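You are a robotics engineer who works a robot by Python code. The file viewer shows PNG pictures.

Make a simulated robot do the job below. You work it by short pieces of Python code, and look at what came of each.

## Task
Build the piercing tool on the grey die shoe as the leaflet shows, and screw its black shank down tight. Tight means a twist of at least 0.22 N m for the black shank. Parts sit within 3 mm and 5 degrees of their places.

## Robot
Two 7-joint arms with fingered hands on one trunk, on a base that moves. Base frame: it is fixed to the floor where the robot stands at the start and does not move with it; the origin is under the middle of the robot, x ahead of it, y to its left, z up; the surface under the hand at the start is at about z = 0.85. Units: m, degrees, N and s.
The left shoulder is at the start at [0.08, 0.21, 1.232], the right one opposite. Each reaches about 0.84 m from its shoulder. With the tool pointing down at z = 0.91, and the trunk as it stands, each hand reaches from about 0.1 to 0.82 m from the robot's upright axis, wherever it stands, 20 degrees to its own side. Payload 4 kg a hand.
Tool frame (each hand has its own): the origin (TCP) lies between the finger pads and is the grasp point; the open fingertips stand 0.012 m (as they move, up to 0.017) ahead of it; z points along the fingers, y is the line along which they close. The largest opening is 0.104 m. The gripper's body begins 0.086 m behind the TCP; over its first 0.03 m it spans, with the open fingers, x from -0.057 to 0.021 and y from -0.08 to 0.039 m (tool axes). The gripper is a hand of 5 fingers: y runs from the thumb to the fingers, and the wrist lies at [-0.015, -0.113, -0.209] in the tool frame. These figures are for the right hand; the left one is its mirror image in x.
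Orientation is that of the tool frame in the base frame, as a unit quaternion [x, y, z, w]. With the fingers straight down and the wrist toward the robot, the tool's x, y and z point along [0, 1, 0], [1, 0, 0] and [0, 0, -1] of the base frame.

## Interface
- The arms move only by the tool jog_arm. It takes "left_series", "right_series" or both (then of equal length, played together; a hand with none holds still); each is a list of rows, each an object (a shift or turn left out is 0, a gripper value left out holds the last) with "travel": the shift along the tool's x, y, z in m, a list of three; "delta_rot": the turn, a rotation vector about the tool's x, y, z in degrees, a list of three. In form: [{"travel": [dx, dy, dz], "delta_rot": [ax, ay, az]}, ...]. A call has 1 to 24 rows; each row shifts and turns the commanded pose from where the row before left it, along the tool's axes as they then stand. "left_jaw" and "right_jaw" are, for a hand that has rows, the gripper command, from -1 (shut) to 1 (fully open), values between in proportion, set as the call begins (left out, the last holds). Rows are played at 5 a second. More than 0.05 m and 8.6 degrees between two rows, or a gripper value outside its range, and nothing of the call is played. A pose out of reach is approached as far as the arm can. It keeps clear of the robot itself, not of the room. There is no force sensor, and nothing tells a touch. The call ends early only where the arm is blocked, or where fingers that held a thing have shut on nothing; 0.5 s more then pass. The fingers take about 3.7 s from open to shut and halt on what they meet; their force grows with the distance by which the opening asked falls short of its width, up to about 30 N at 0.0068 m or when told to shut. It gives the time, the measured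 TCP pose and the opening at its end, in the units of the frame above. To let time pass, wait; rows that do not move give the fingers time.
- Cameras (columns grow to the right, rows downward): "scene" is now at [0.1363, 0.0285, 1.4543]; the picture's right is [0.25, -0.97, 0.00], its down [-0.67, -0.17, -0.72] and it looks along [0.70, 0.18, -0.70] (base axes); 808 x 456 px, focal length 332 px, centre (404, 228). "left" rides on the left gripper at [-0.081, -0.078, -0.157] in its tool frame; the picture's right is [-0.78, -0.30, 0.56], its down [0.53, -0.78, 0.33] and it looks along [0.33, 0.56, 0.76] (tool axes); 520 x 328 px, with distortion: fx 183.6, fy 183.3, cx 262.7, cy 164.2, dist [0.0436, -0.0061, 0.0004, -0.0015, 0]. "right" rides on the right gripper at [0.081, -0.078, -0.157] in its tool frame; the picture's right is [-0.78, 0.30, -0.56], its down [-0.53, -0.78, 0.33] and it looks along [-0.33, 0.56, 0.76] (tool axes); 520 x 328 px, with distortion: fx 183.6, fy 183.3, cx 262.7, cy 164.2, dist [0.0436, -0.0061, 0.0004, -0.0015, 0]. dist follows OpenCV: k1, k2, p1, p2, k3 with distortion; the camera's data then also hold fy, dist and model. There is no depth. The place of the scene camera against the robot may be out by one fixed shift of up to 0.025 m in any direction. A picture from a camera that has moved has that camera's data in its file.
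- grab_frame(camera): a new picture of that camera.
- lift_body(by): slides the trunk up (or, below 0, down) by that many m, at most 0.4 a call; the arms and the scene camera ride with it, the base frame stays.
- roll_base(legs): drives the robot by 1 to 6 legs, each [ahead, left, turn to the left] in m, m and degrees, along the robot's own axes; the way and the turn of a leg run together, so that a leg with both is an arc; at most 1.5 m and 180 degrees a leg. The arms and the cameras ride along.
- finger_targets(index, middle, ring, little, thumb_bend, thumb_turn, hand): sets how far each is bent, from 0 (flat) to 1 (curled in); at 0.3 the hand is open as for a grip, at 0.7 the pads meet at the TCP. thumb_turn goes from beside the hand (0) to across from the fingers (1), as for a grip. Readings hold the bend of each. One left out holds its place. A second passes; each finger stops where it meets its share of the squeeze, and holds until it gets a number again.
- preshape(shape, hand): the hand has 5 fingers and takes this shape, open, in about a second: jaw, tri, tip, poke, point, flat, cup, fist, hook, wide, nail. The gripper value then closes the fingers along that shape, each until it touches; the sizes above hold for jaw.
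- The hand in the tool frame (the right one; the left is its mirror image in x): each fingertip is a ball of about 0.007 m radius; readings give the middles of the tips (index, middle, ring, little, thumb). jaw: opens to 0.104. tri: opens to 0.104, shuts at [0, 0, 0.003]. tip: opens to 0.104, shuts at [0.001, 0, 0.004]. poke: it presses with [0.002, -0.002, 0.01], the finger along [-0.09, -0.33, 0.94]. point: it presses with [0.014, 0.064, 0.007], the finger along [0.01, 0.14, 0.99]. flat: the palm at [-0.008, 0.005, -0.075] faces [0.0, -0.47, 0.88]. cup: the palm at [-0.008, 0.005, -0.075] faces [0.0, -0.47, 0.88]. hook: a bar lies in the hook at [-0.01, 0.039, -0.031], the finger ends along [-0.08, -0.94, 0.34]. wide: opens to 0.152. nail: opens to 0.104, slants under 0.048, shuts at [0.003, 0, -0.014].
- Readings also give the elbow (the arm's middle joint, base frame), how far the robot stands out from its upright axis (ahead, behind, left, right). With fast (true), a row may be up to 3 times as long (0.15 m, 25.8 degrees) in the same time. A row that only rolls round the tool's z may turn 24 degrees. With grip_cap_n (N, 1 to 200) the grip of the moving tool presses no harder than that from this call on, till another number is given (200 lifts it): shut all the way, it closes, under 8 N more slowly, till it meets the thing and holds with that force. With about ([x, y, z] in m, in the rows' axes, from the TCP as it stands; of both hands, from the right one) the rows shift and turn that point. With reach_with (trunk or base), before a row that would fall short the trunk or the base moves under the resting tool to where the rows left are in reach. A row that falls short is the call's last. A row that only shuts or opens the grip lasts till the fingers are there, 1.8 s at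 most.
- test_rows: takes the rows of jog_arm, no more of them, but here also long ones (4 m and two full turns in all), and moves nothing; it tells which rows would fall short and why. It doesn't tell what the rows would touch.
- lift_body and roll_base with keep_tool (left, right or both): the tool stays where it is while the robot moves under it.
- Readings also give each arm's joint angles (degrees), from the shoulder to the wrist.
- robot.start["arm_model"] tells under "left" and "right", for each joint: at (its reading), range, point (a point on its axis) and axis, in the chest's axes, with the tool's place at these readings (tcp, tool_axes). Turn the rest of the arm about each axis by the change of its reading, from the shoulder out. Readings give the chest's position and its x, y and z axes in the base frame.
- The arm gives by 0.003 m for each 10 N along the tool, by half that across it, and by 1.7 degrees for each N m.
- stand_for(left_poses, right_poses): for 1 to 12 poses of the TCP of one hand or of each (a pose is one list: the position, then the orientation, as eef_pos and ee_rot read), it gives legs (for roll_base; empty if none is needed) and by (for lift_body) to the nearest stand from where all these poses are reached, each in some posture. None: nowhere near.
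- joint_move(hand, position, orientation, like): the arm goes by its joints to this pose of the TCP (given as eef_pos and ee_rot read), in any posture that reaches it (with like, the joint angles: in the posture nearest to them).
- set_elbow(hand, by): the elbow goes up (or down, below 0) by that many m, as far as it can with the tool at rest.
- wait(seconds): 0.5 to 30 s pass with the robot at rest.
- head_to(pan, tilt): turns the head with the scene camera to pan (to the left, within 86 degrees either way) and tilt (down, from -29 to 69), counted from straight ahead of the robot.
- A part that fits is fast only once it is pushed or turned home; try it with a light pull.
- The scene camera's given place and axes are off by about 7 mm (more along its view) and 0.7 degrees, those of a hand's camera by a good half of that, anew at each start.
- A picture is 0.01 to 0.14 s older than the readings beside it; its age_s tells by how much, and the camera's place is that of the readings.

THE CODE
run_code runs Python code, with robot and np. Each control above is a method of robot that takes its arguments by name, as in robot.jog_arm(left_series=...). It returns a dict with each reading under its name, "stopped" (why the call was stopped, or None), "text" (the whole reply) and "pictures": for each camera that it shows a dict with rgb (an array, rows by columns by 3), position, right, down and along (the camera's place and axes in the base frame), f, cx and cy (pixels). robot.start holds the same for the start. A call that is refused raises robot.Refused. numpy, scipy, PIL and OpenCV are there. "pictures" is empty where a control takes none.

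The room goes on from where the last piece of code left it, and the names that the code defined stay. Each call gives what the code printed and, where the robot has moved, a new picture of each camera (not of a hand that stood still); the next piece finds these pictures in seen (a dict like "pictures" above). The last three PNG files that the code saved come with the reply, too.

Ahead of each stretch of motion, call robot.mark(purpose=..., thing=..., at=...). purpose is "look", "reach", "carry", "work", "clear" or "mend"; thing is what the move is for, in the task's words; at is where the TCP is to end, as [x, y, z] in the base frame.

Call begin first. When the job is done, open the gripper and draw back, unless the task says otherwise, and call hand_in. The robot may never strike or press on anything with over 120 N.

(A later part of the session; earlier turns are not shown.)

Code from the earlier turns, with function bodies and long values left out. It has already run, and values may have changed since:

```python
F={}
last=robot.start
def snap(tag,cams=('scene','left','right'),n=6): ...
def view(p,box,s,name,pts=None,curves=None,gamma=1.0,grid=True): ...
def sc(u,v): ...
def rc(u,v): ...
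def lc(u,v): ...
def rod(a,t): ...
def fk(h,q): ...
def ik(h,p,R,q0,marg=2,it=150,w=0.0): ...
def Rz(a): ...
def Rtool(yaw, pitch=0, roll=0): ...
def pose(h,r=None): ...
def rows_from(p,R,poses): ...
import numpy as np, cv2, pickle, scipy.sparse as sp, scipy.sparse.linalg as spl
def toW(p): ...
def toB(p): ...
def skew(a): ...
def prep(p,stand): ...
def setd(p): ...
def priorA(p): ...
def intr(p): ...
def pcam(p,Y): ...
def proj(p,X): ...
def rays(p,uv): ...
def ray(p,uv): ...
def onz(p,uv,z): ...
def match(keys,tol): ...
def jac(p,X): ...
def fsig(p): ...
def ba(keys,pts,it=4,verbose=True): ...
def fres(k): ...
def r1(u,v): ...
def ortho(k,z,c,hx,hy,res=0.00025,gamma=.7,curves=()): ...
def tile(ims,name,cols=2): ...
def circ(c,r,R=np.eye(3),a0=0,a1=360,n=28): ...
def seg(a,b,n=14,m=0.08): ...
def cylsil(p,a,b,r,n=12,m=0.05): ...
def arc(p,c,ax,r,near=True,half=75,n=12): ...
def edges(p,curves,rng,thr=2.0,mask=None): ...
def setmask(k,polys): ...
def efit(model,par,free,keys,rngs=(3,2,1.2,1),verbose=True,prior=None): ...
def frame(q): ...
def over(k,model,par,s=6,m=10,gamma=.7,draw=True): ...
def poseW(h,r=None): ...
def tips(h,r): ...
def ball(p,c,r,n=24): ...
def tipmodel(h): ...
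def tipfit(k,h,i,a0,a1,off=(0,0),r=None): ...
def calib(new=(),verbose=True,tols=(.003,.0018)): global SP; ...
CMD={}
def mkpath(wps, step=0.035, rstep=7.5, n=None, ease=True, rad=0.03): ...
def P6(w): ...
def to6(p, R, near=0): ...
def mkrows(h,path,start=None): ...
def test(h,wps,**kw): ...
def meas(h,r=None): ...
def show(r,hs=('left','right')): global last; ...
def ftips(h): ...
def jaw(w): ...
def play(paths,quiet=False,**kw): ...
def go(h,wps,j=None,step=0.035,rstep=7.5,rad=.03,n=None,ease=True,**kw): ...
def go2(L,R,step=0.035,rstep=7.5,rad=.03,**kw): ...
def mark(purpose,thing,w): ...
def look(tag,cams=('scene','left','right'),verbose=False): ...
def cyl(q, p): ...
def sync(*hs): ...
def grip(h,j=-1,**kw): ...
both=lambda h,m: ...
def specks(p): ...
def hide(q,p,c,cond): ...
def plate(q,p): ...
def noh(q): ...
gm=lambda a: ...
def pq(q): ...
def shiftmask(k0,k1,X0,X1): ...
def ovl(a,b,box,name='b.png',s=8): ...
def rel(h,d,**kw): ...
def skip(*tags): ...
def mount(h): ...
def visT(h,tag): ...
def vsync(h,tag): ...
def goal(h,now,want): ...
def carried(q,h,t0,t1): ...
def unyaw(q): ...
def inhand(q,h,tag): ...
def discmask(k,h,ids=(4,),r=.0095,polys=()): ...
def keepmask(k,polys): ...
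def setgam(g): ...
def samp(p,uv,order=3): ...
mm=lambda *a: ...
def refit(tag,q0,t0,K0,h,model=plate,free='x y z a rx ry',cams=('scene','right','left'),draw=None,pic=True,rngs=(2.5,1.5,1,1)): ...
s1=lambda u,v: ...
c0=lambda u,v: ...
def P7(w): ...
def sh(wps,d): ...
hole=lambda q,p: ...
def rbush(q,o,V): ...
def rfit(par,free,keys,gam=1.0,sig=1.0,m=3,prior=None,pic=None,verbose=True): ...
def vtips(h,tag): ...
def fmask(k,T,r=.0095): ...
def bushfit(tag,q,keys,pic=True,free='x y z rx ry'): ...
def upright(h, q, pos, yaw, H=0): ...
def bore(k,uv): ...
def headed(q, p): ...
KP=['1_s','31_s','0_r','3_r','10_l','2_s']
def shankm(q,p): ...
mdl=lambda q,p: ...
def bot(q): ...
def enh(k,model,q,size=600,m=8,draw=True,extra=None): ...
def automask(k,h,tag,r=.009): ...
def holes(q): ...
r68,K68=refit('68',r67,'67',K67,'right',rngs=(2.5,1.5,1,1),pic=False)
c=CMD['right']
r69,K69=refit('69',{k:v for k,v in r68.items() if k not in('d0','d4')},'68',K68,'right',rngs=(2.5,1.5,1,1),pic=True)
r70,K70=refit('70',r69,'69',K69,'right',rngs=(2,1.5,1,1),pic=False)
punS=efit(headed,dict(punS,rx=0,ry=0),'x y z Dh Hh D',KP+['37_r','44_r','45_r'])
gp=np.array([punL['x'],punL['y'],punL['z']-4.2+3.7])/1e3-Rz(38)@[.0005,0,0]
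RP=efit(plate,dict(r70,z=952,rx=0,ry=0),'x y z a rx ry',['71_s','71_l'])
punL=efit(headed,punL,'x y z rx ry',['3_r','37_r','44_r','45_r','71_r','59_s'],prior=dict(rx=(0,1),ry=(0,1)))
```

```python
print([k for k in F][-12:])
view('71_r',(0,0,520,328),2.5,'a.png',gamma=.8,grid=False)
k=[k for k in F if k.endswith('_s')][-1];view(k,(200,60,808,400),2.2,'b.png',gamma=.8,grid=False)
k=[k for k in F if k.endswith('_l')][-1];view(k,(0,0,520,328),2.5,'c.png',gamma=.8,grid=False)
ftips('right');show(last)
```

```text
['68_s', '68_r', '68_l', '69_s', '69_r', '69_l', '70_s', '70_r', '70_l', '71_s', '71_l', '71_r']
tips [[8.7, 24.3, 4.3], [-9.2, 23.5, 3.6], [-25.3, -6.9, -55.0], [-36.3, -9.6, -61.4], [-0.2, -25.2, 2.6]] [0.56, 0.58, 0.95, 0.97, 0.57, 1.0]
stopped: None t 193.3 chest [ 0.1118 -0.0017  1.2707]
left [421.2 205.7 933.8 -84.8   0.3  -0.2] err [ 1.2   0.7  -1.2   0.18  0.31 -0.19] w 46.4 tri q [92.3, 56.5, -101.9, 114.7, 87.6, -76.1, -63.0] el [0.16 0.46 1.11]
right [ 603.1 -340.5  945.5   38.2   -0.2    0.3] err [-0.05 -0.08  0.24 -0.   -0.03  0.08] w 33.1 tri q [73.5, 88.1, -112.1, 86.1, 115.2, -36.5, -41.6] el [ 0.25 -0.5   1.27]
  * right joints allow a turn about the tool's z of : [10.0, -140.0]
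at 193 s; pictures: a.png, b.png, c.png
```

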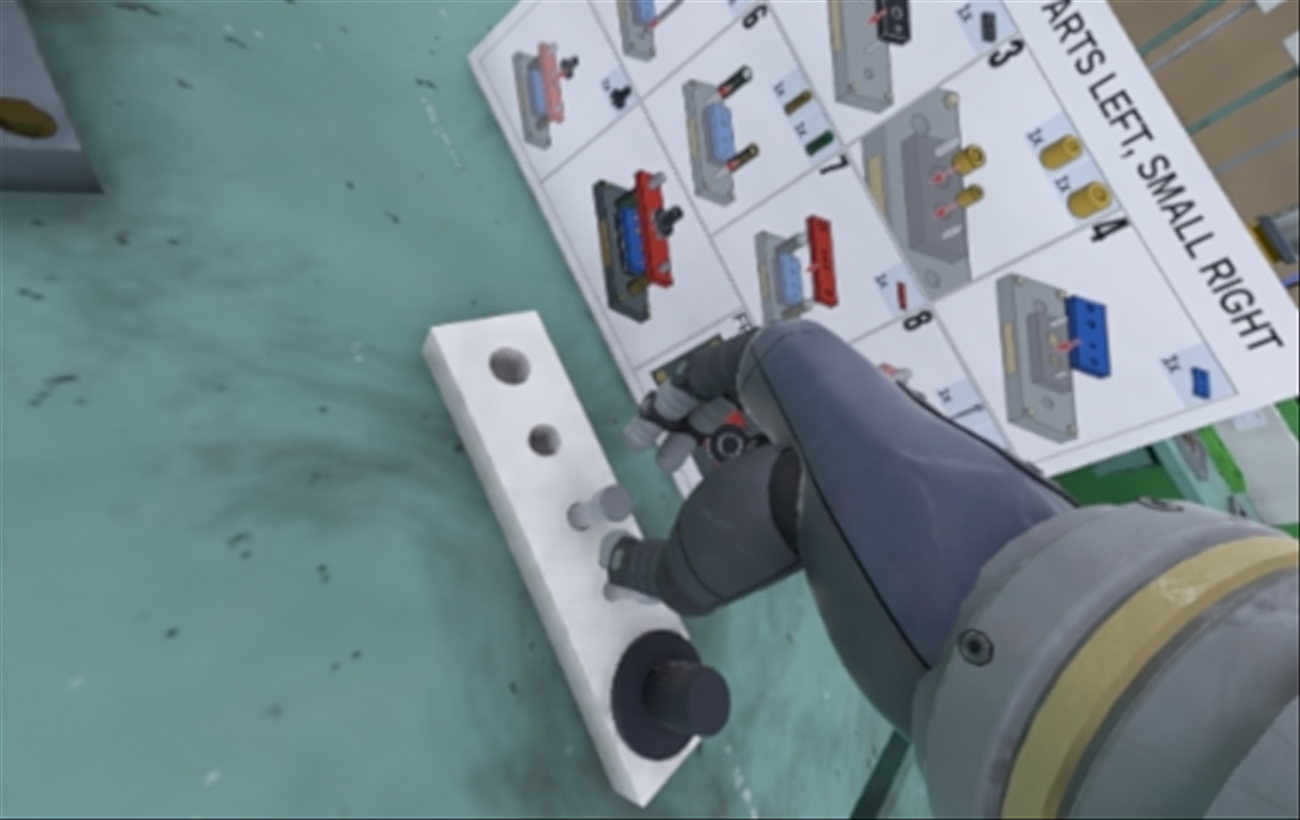

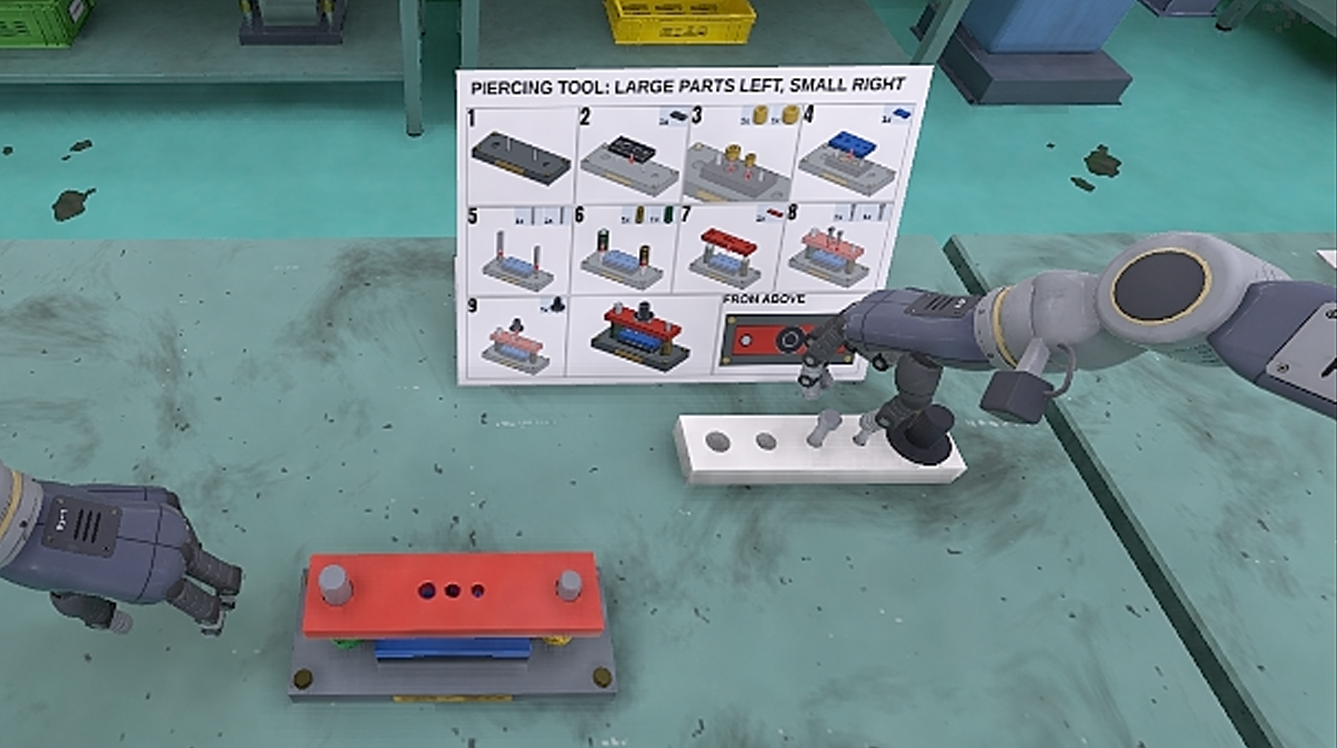

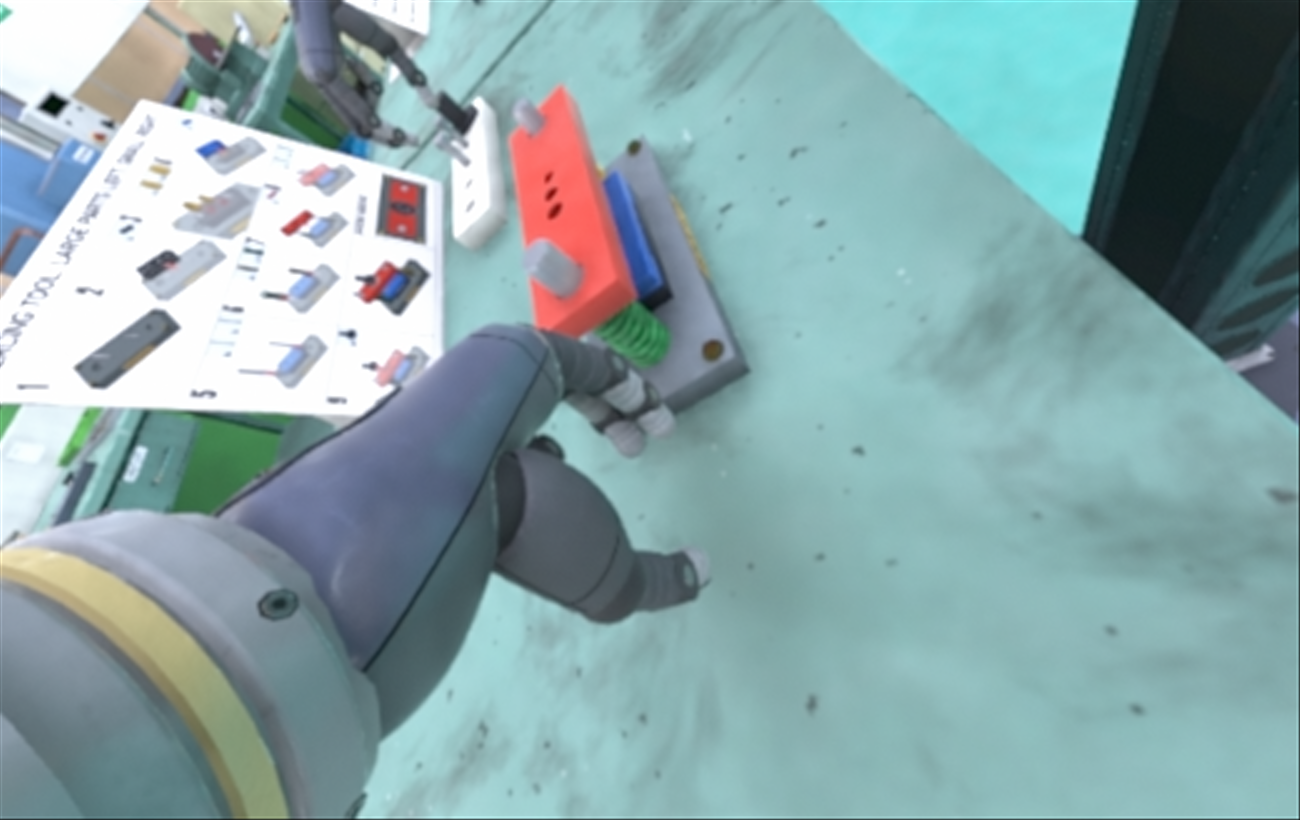

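```python
h='right'
w=mm(604.5,-340.7,917.3,38)
mark('reach','large punch',w)
go(h,[w],n=4)
grip(h,-1,grip_cap_n=12)
look('72')
print(np.round(to6(*visT(h,'72'))*[1e3,1e3,1e3,1,1,1],2))
tile([enh('72_r',headed,punL,600,m=25),enh('72_s',headed,punL,600,m=25)],'a.png')
```

```text
stopped: None t 194.4 chest [ 0.1118 -0.0018  1.2709]
right [ 604.2 -340.1  915.7   37.7    0.3   -0. ] err [-0.32  0.58 -1.6  -0.28  0.25 -0.05] w 33.1 tri q [73.1, 83.6, -113.6, 83.6, 112.8, -34.3, -43.2] el [ 0.26 -0.5   1.25]
  * right joints allow a turn about the tool's z of : [10.0, -140.0]
stopped: None t 196.1 chest [ 0.1117 -0.0017  1.2709]
right [ 604.2 -340.4  916.2   37.7    0.3   -0. ] err [-0.33  0.26 -1.1  -0.28  0.25 -0.05] w 8.8 tri q [73.1, 83.7, -113.6, 83.6, 112.8, -34.3, -43.2] el [ 0.26 -0.5   1.25]
  * right joints allow a turn about the tool's z of : [10.0, -140.0]
tips [[8.9, 10.1, 3.8], [-9.4, 12.4, 3.5], [-25.2, -7.0, -60.1], [-36.6, -7.2, -66.0], [-0.5, -12.6, 2.6]] [0.67, 0.66, 0.98, 1.0, 0.65, 1.0]
72_s (912, 0.12) [ 0.15  0.2   0.   -0.01  0.    0.  ]
72_l (155, 0.14) [-0.2  -1.44  0.52 -0.01  0.01  0.03]
72_r (112, 0.15) [-0.23 -0.11  0.32 -0.   -0.   -0.04]
[ 604.23 -341.48  915.79   37.73    0.28   -0.05]
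at 196 s; pictures: scene, right, a.png
```

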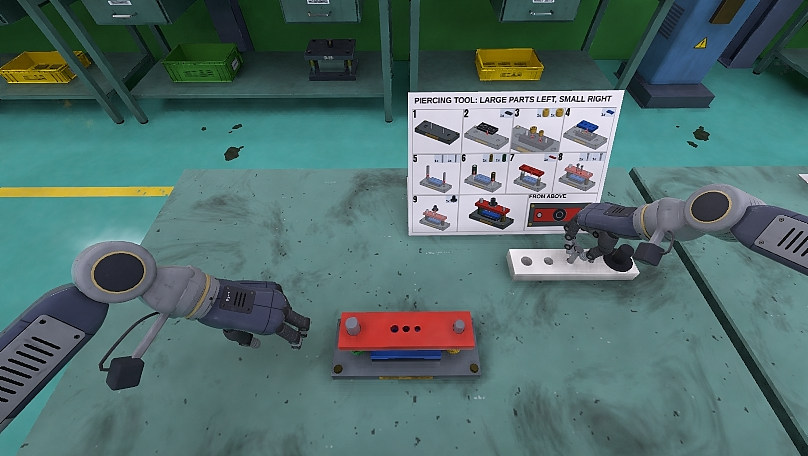

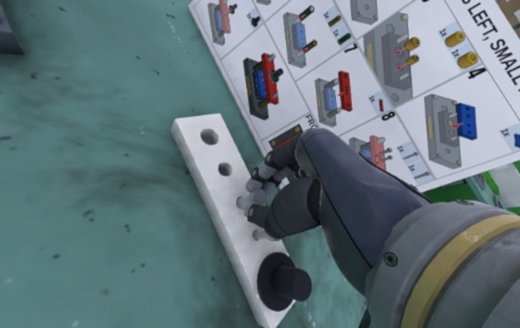

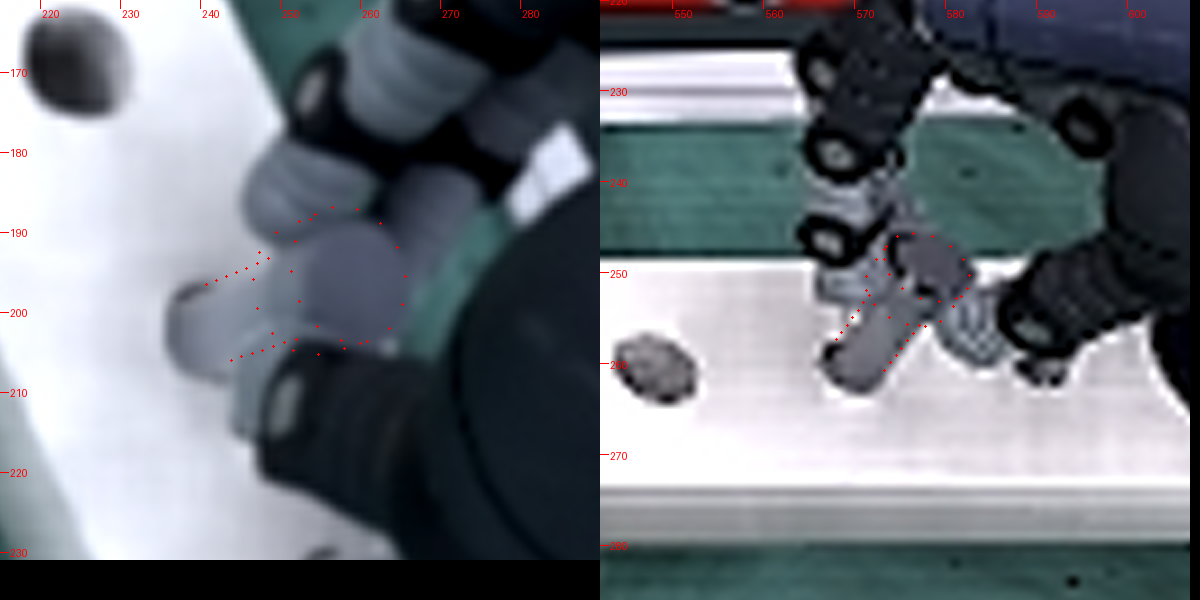

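```python
c=CMD[h].copy()
wps=[mm(604.5,-340.7,975,38),mm(560,-240,1045,55),mm(450,-15,1042,96),mm(432.8,15.5,1027,100)]
pa=test(h,wps,rad=[.025,.06,.03])
mark('carry','large punch',mm(432.8,15.5,966))
go(h,[mm(604.5,-340.7,947,38)],n=4,ease=False,quiet=True)
go(h,wps,rad=[.025,.06,.03])
ftips(h)
look('73');vsync(h,'73')
q=unyaw(carried(dict(punL,H=65,nobot=0),h,'72','73'));pq(q)
tile([enh('73_'+c,headed,q,600,m=14) for c in 'rsl']+[enh('73_'+c,headed,q,600,m=14,draw=False) for c in 'rsl'],'a.png',3)
```

```text
every row is in reach
stopped: None t 200.9 chest [ 0.1111 -0.0002  1.2736]
right [ 435.9   16.5 1026.7   99.7    0.3   -0.1] err [ 3.07  1.   -0.3  -0.32  0.33 -0.09] w 8.8 tri q [30.9, 98.1, -104.1, 111.4, 111.6, -40.0, -31.5] el [ 0.43 -0.38  1.32]
  * right joints allow a turn about the tool's z of : [10.0, -170.0]
tips [[9.0, 8.9, 3.5], [-7.9, 12.2, 4.1], [-25.0, -3.6, -65.6], [-37.0, -5.8, -71.2], [0.1, -12.9, 3.3]] [0.67, 0.66, 1.0, 1.0, 0.65, 1.0]
73_s (962, 0.12) [ 0.07  0.15 -0.01 -0.   -0.    0.  ]
73_l (154, 0.14) [-0.02  0.02  0.87 -0.03  0.01 -0.01]
73_r (137, 0.15) [ 0.74  0.67 -0.27 -0.02 -0.01 -0.02]
vis right [ 436.     17.5  1026.63   99.67    0.33   -0.17]
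{'x': 435.32, 'y': 18.66, 'z': 1028.8, 'a': 0.0, 'rx': 0.64, 'ry': 0.02}
at 201 s; pictures: scene, right, a.png
```

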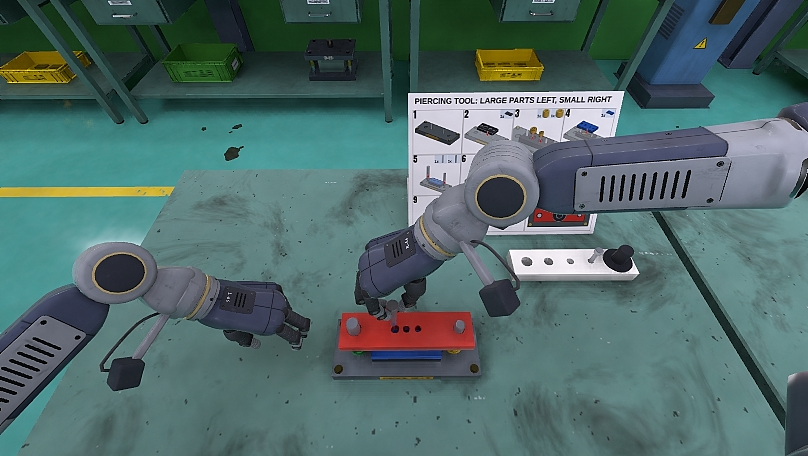

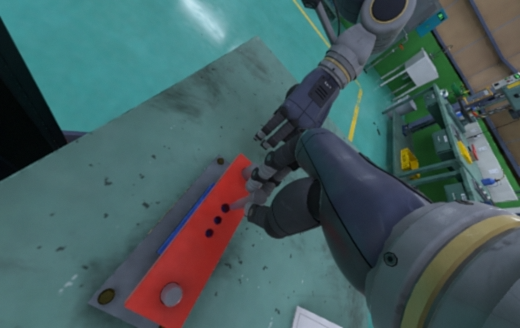

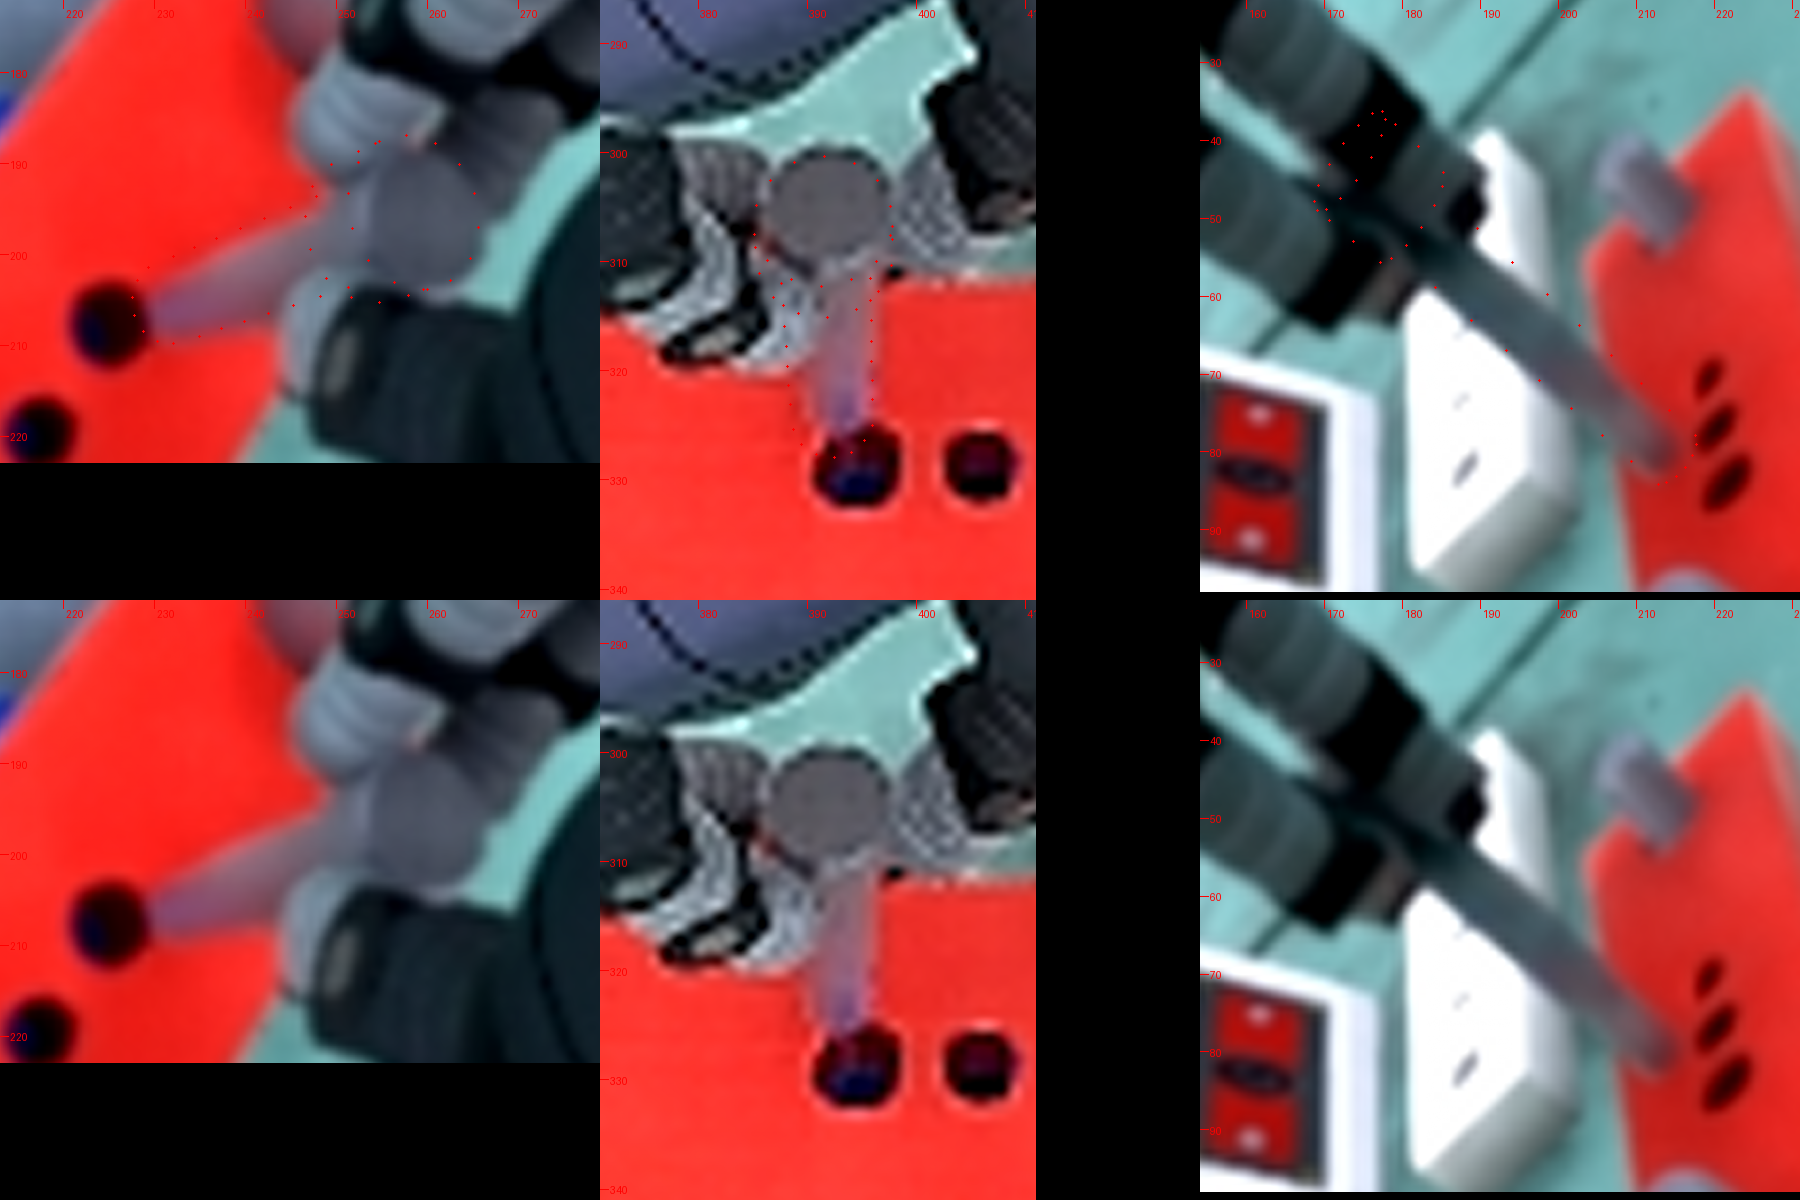

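```python
def punch(q,p):
    c,R=frame(q);ax=R[:,2];P=lambda d:c-ax*d/1e3
    return [hide(q,p,circ(c,q['Dh']/2e3,R),p['cam']=='left' and not q.get('ltop'))]+cylsil(p,P(q.get('s0',17)),P(q['H1']),q['D']/2e3,n=14)+cylsil(p,P(q['H1']+2),P(q['H']-2),q['Dt']/2e3,n=10)+[arc(p,P(q['H']),ax,q['Dt']/2e3-.0005,half=50,n=8)]
K=['73_r','73_s','73_l']
for k in K: automask(k,h,'73',r=.008)
q1=dict(q,H1=42,H=64,Dt=9.5,Dh=16.5,D=11.5,y=q['y']-.5)
q1=efit(punch,q1,'x y z rx ry Dh D Dt H',K,rngs=(2,1.5,1,1))
print(bot(q1))
tile([enh(k,punch,q1,600,m=10) for k in K]+[over(k,punch,q1,600,m=10,gamma=.8,draw=False) for k in K],'a.png',3)
for k in K:
    m_=F[k].pop('mask')
    for n,y,d in (('L',16.3,12.6),('C',-1.7,10.8),('S',-19.7,9.8)):
        efit(lambda q,p:[circ(frame(q)[0],q['d']/2e3)],dict(x=433,y=y,z=952.2,d=d),'x y d',[k],rngs=(2,1,1))
    F[k]['mask']=m_
```

```text
['73_r', '73_s', '73_l'] x=437.06(0.24) y=18.63(0.33) z=1029.78(0.49) rx=-0.51(0.43) ry=0.44(0.32) Dh=16.48(0.30) D=11.18(0.18) Dt=8.97(0.23) H=65.41(0.54) | med 0.15 n 151
[436.56  18.05 964.37]
['73_r'] x=432.56(0.10) y=15.89(0.12) d=12.46(0.16) | med 0.04 n 29
['73_r'] x=432.99(0.10) y=-2.49(0.11) d=10.29(0.15) | med 0.04 n 29
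['73_r'] x=433.10(0.11) y=-20.40(0.11) d=10.02(0.16) | med 0.08 n 29
['73_s'] x=432.21(0.23) y=16.06(0.16) d=12.51(0.28) | med 0.10 n 29
['73_s'] x=432.72(0.16) y=-1.60(0.16) d=10.83(0.22) | med 0.06 n 29
['73_s'] x=433.17(0.22) y=-19.89(0.19) d=10.10(0.30) | med 0.10 n 29
['73_l'] x=432.91(0.22) y=17.06(0.28) d=12.26(0.35) | med 0.06 n 29
['73_l'] x=432.95(0.20) y=-1.53(0.28) d=10.47(0.33) | med 0.03 n 29
['73_l'] x=432.39(0.29) y=-18.97(0.38) d=8.63(0.46) | med 0.06 n 29
at 201 s; pictures: a.png
```

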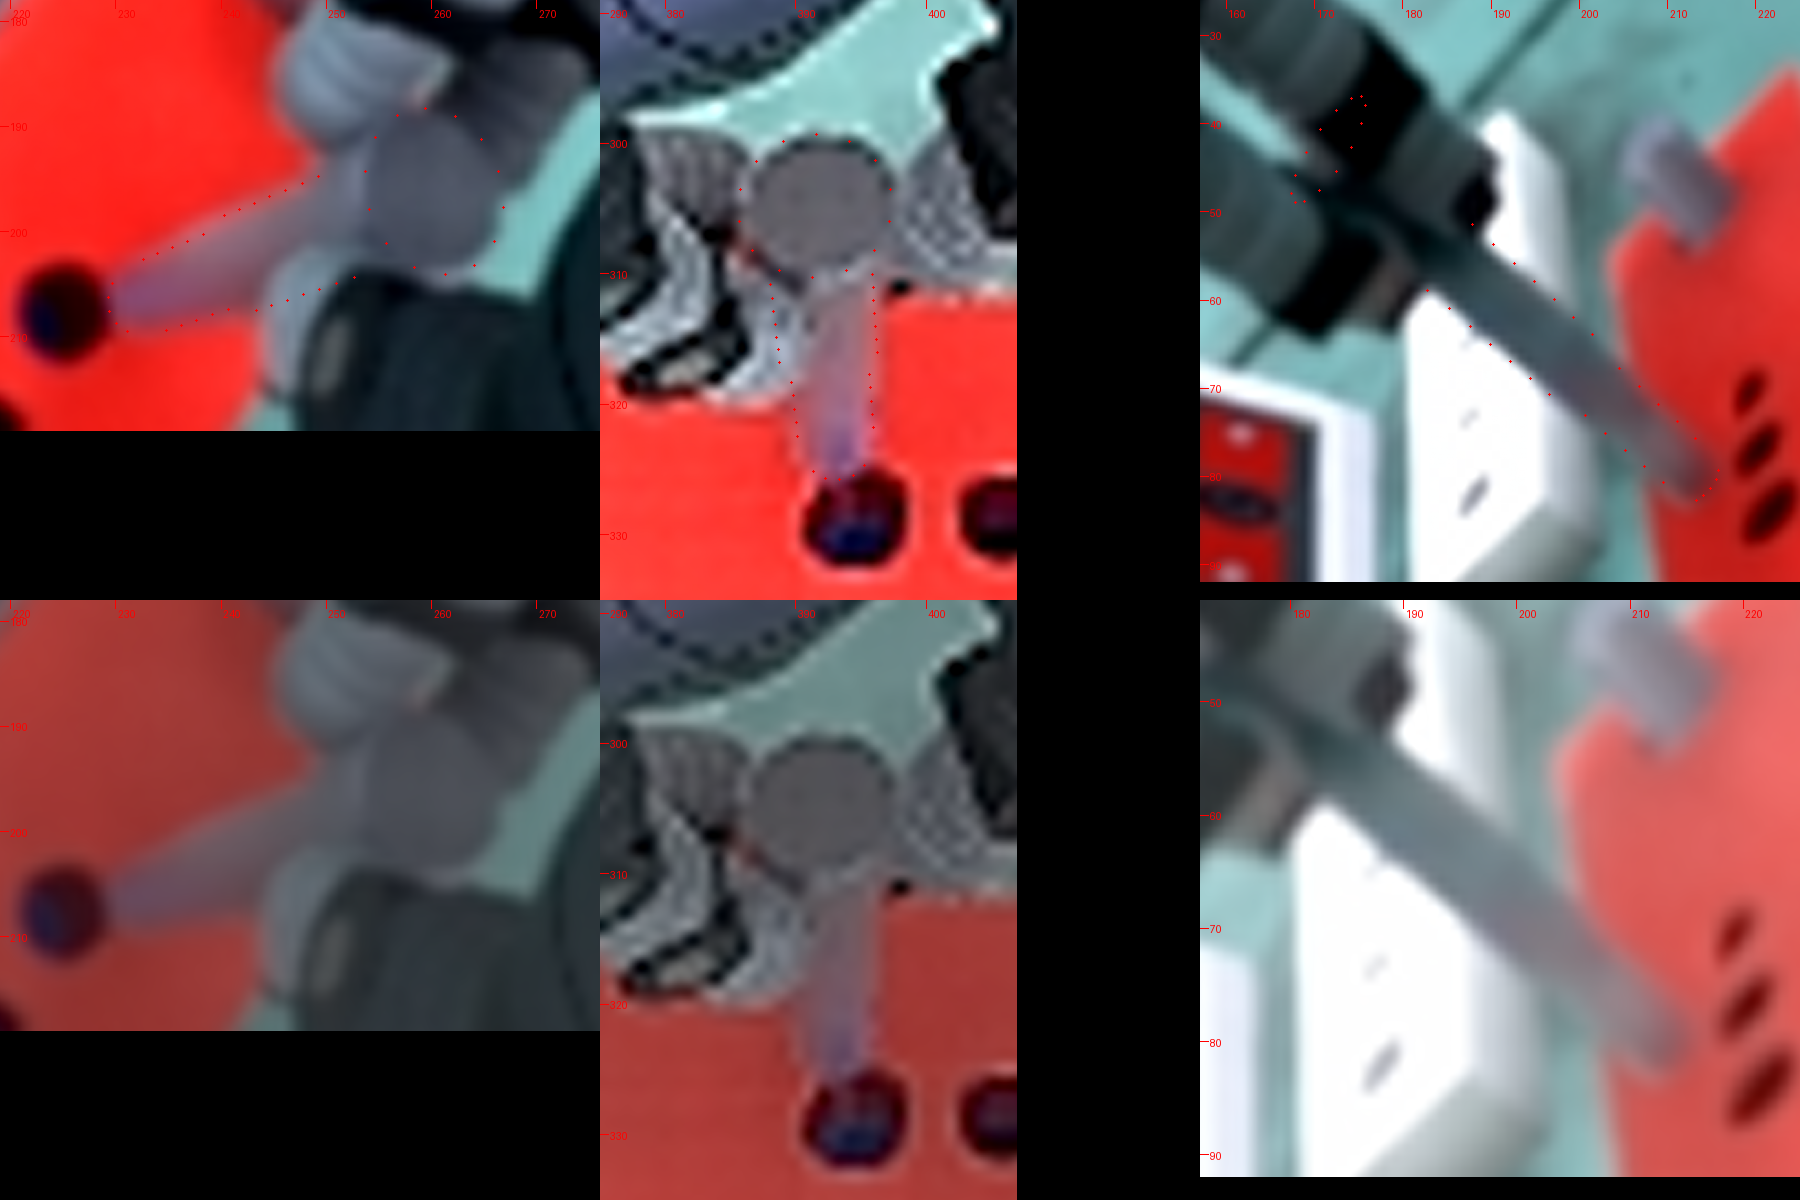

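```python
w=upright(h,q1,[432.6,16.1,1021],99.7);print(w)
go(h,[w],n=3)
q2,K2=refit('74',q1,'73',K,h,punch,'x y z rx ry');print(bot(q2));vsync(h,'74')
```

```text
[ 0.4316  0.015   1.0178 99.7     0.7563 -0.6857]
stopped: None t 201.9 chest [0.1112 0.0001 1.2736]
right [ 430.6   14.2 1018.2   99.7    0.6   -0.5] err [-0.94 -0.79  0.37 -0.02 -0.18  0.17] w 8.7 tri q [31.6, 97.3, -105.9, 113.0, 109.2, -37.9, -30.9] el [ 0.43 -0.38  1.32]
  * right joints allow a turn about the tool's z of : [10.0, -170.0]
74_s (952, 0.13) [ 0.08  0.16  0.01 -0.    0.   -0.  ]
74_r (134, 0.13) [-0.28  0.35 -0.12 -0.01 -0.03  0.02]
74_l (163, 0.14) [ 0.01 -0.01  0.8  -0.04 -0.   -0.01]
{'x': 431.4, 'y': 15.85, 'z': 1020.63, 'a': 0.0, 'rx': -0.09, 'ry': 0.1}
['74_r', '74_s', '74_l'] x=430.86(0.13) y=16.39(0.23) z=1020.45(0.18) rx=-1.11(0.30) ry=-0.53(0.18) | med 0.15 n 153
[431.47  15.12 955.05]
vis right [ 430.35   14.66 1017.46   99.71    0.69   -0.57]
at 202 s; pictures: scene, right, a.png
```

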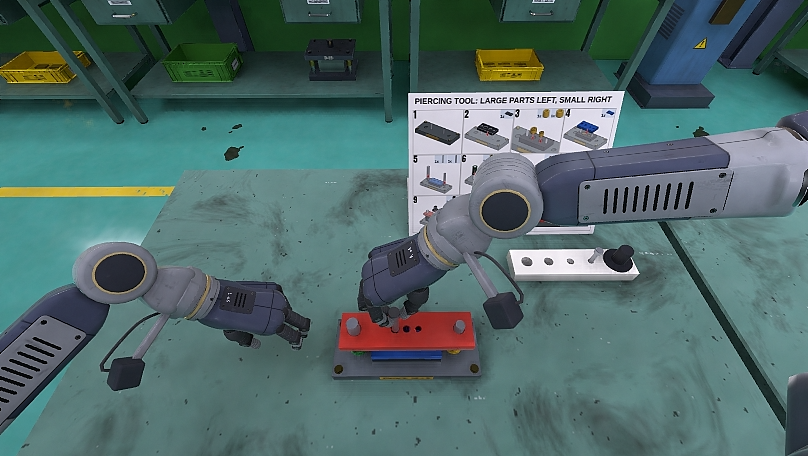

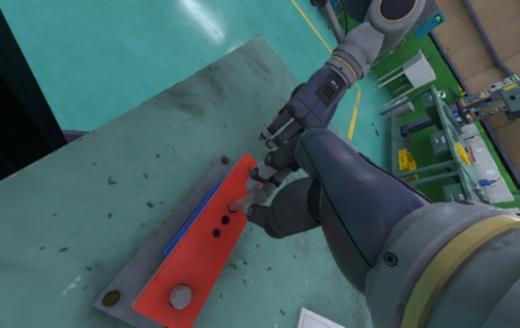

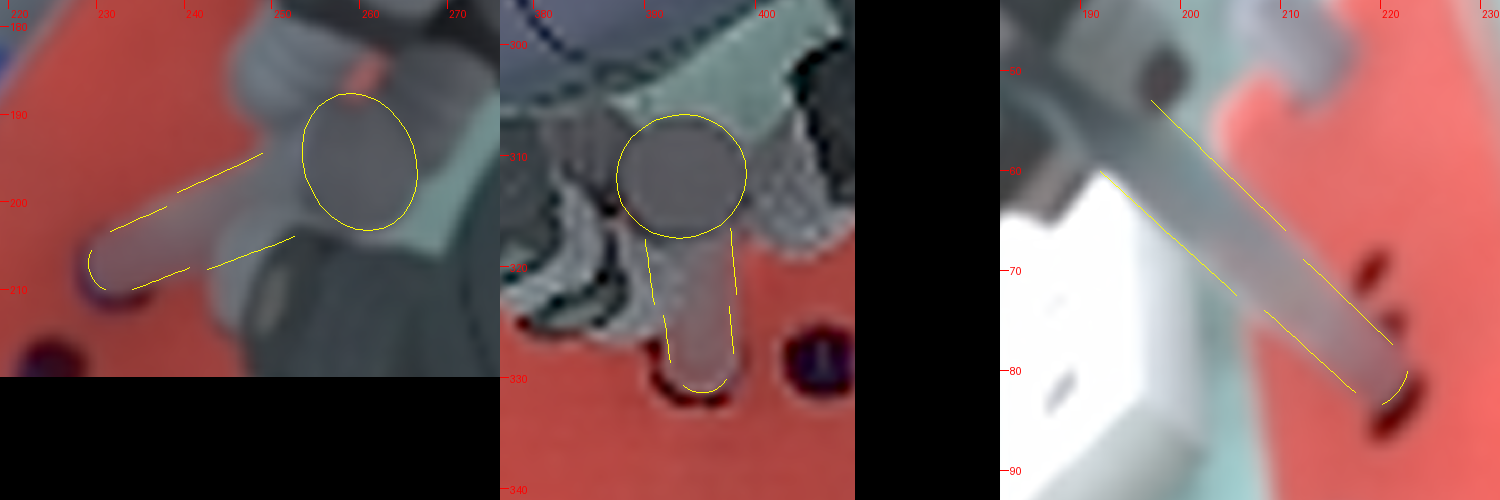

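```python
qa=dict(q2,x=431.05,y=16.15,rx=-.7,ry=-.25)
w=upright(h,qa,[432.7,16.2,1018.5],99.7);print(w)
w2=w+mm(0,0,-8);w3=w+mm(.1,0,-44)
play({h:np.vstack([w,mkpath([w,w2],n=3,ease=False),mkpath([w2,w3],n=9,ease=False)])})
ftips(h)
look('75');q3=unyaw(carried(qa,h,'74','75'));pq(q3);print(bot(q3));print(np.round(to6(*visT(h,'75'),near=100)*[1e3,1e3,1e3,1,1,1],2))
top=lambda q,p:[circ(frame(q)[0],q['Dh']/2e3)]
efit(top,q3,'x y z',['75_r','75_s'],rngs=(1.5,1,1))
tile([over('75_'+c,punch,q3,600,m=14) for c in 'rsl'],'a.png',3)
```

```text
[ 0.432   0.0147  1.0155 99.7     1.4233 -0.4417]
stopped: None t 205.6 chest [0.1109 0.0004 1.274 ]
right [432.8  13.6 970.3  99.6   1.2  -0.6] err [ 0.76 -1.17 -1.2  -0.13 -0.27 -0.11] w 8.2 tri q [30.4, 91.8, -113.3, 110.0, 104.7, -32.6, -33.7] el [ 0.44 -0.38  1.29]
  * right joints allow a turn about the tool's z of : [10.0, -170.0]
tips [[9.2, 9.7, 3.8], [-9.2, 12.4, 4.5], [-25.0, -3.6, -65.6], [-37.0, -5.8, -71.2], [-0.4, -13.2, 3.0]] [0.67, 0.66, 1.0, 1.0, 0.66, 1.0]
75_s (941, 0.12) [ 0.09  0.07 -0.01  0.    0.    0.  ]
75_l (169, 0.14) [ 0.06  0.01  0.77 -0.03  0.01 -0.  ]
75_r (105, 0.15) [-0.96  0.35  0.51  0.03  0.   -0.09]
{'x': 433.88, 'y': 15.34, 'z': 973.39, 'a': 0.0, 'rx': -0.27, 'ry': -0.13}
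[434.03  15.04 907.98]
[433.22  13.84 970.36  99.71   1.14  -0.53]
['75_r', '75_s'] x=435.67(0.22) y=16.21(0.21) z=969.32(0.49) | med 0.29 n 52
at 206 s; pictures: scene, right, a.png
```

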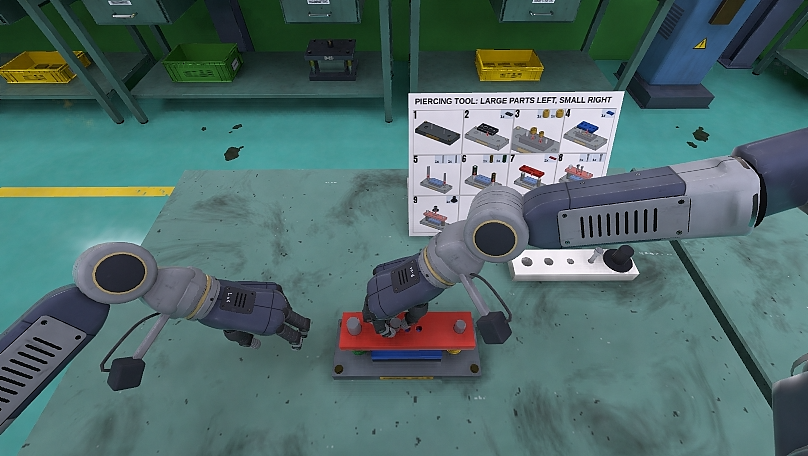

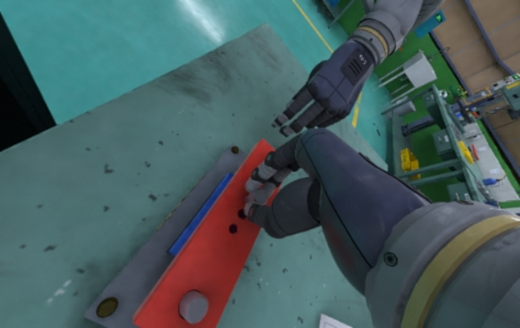

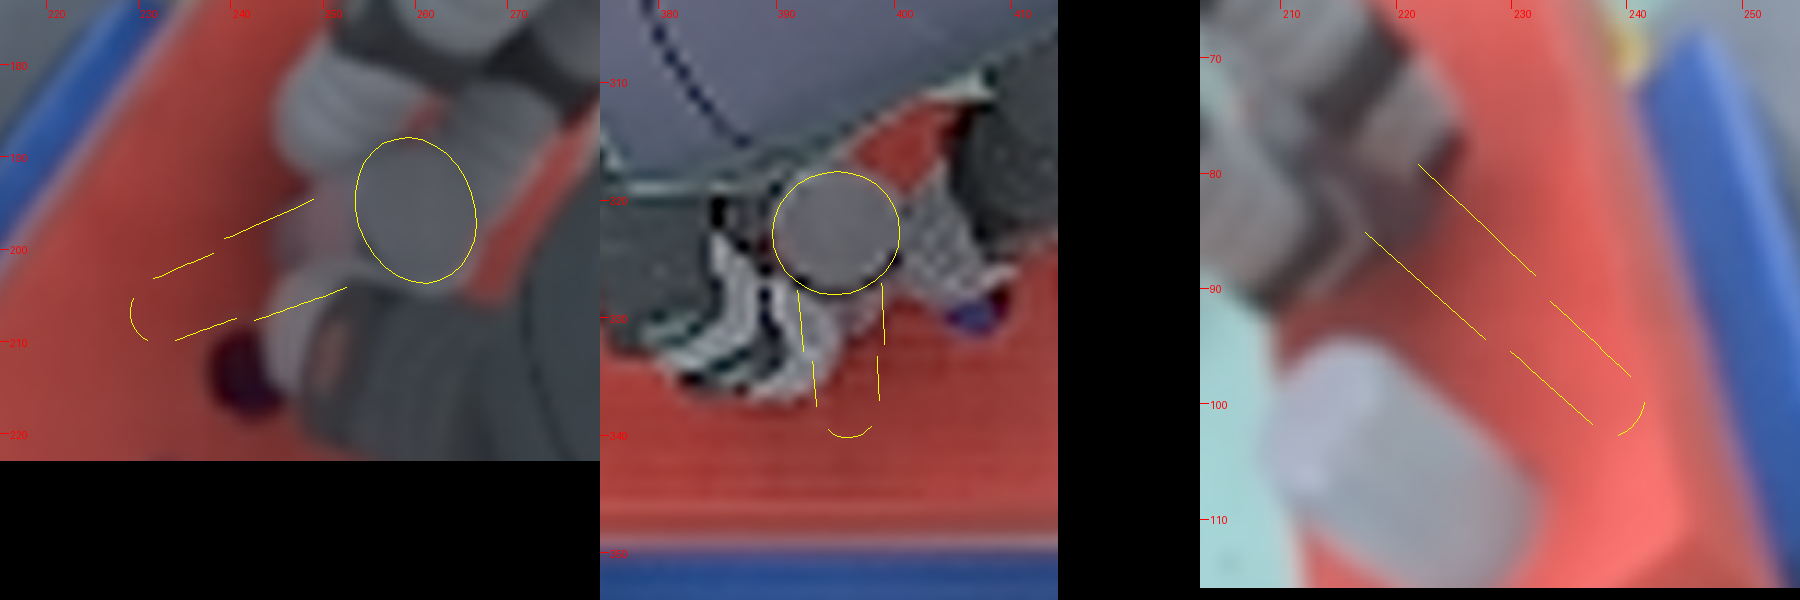

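```python
vsync(h,'75')
rel(h,[-.9,.6,-5.0],n=3)
mark('clear','large punch',CMD[h])
grip(h,jaw(.028))
look('76')
qf=dict(q3,x=432.7,y=16.2,z=957.5,rx=0,ry=0)
tile([over('76_'+c,top,qf,600,m=22) for c in 'rsl'],'a.png',3)
```

```text
vis right [433.22  13.84 970.36  99.71   1.14  -0.53]
stopped: None t 206.4 chest [0.1112 0.0002 1.274 ]
right [432.7  14.1 965.1  99.6   1.2  -0.6] err [ 0.38 -0.38 -0.26 -0.14  0.02 -0.02] w 8.2 tri q [30.0, 91.3, -113.9, 109.7, 103.9, -32.1, -33.5] el [ 0.44 -0.38  1.29]
  * right joints allow a turn about the tool's z of : [0.0, -170.0]
stopped: None t 207.9 chest [0.1112 0.0002 1.274 ]
right [432.9  14.  965.4  99.6   1.1  -0.7] err [ 0.57 -0.45  0.04 -0.14 -0.01 -0.13] w 28.4 tri q [30.0, 91.4, -113.9, 109.7, 103.9, -32.1, -33.5] el [ 0.44 -0.38  1.29]
  * right joints allow a turn about the tool's z of : [0.0, -170.0]
tips [[9.2, 20.8, 3.9], [-8.2, 20.4, 4.3], [-24.7, -5.9, -56.4], [-37.9, -7.8, -61.9], [-0.4, -21.9, 3.6]] [0.59, 0.6, 0.96, 0.97, 0.6, 1.0]
76_s (967, 0.12) [ 0.04  0.09  0.02  0.   -0.    0.  ]
76_l (161, 0.13) [ 0.01 -0.04  0.77 -0.04 -0.   -0.01]
76_r (107, 0.16) [-0.4   0.11  0.48  0.02 -0.02  0.01]
at 208 s; pictures: scene, right, a.png
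```

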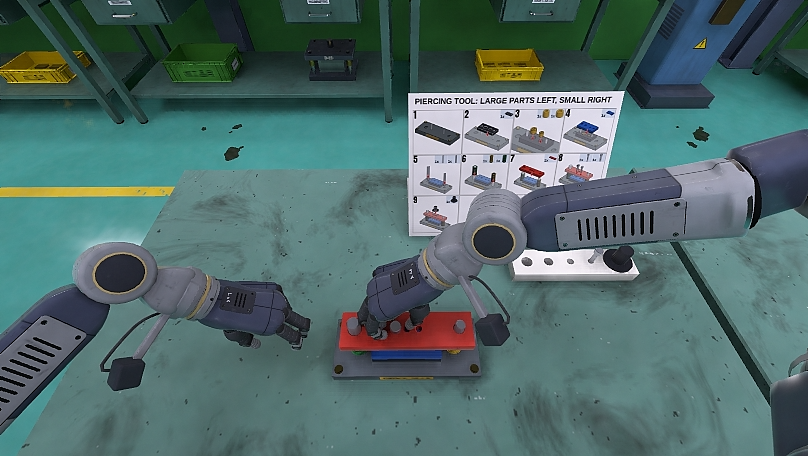

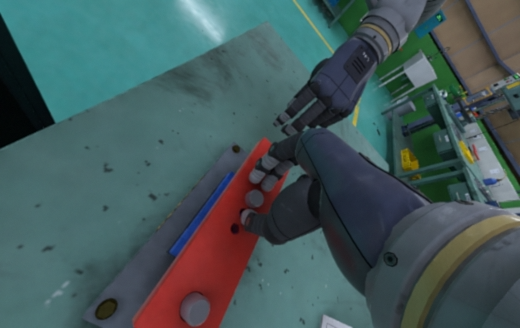

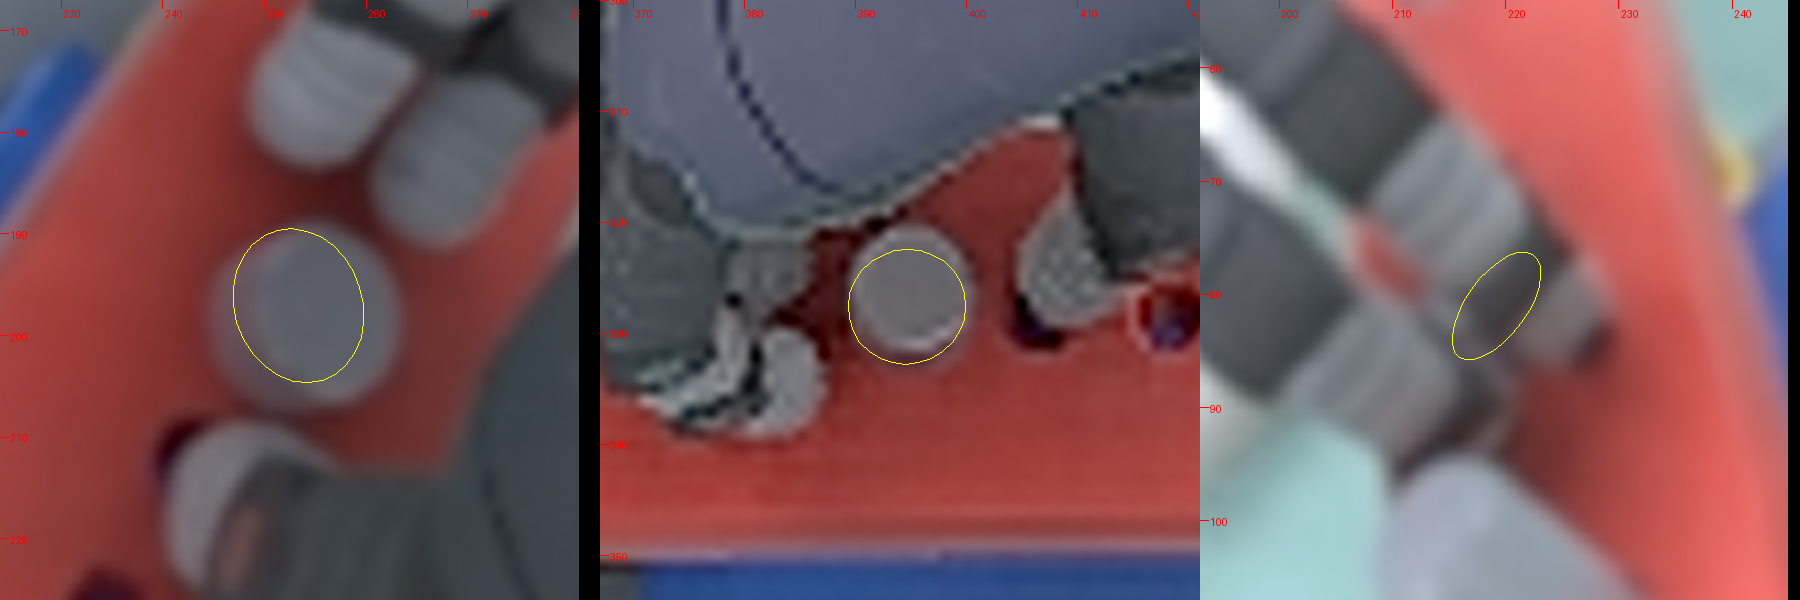

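```python
hd=dict(x=432.7,y=16,z=962,D=18,H=10,rx=0,ry=0)
hd=efit(cyl,hd,'x y z D H',['76_r','76_s'],rngs=(1.5,1,1));print(bot(hd))
tile([enh('76_'+c,cyl,hd,600,m=8) for c in 'rsl'],'a.png',3)
```

```text
['76_r', '76_s'] x=433.83(0.13) y=15.21(0.17) z=961.91(0.36) D=17.94(0.12) H=8.40(0.29) | med 0.13 n 121
[433.83  15.21 953.51]
at 208 s; pictures: a.png
```

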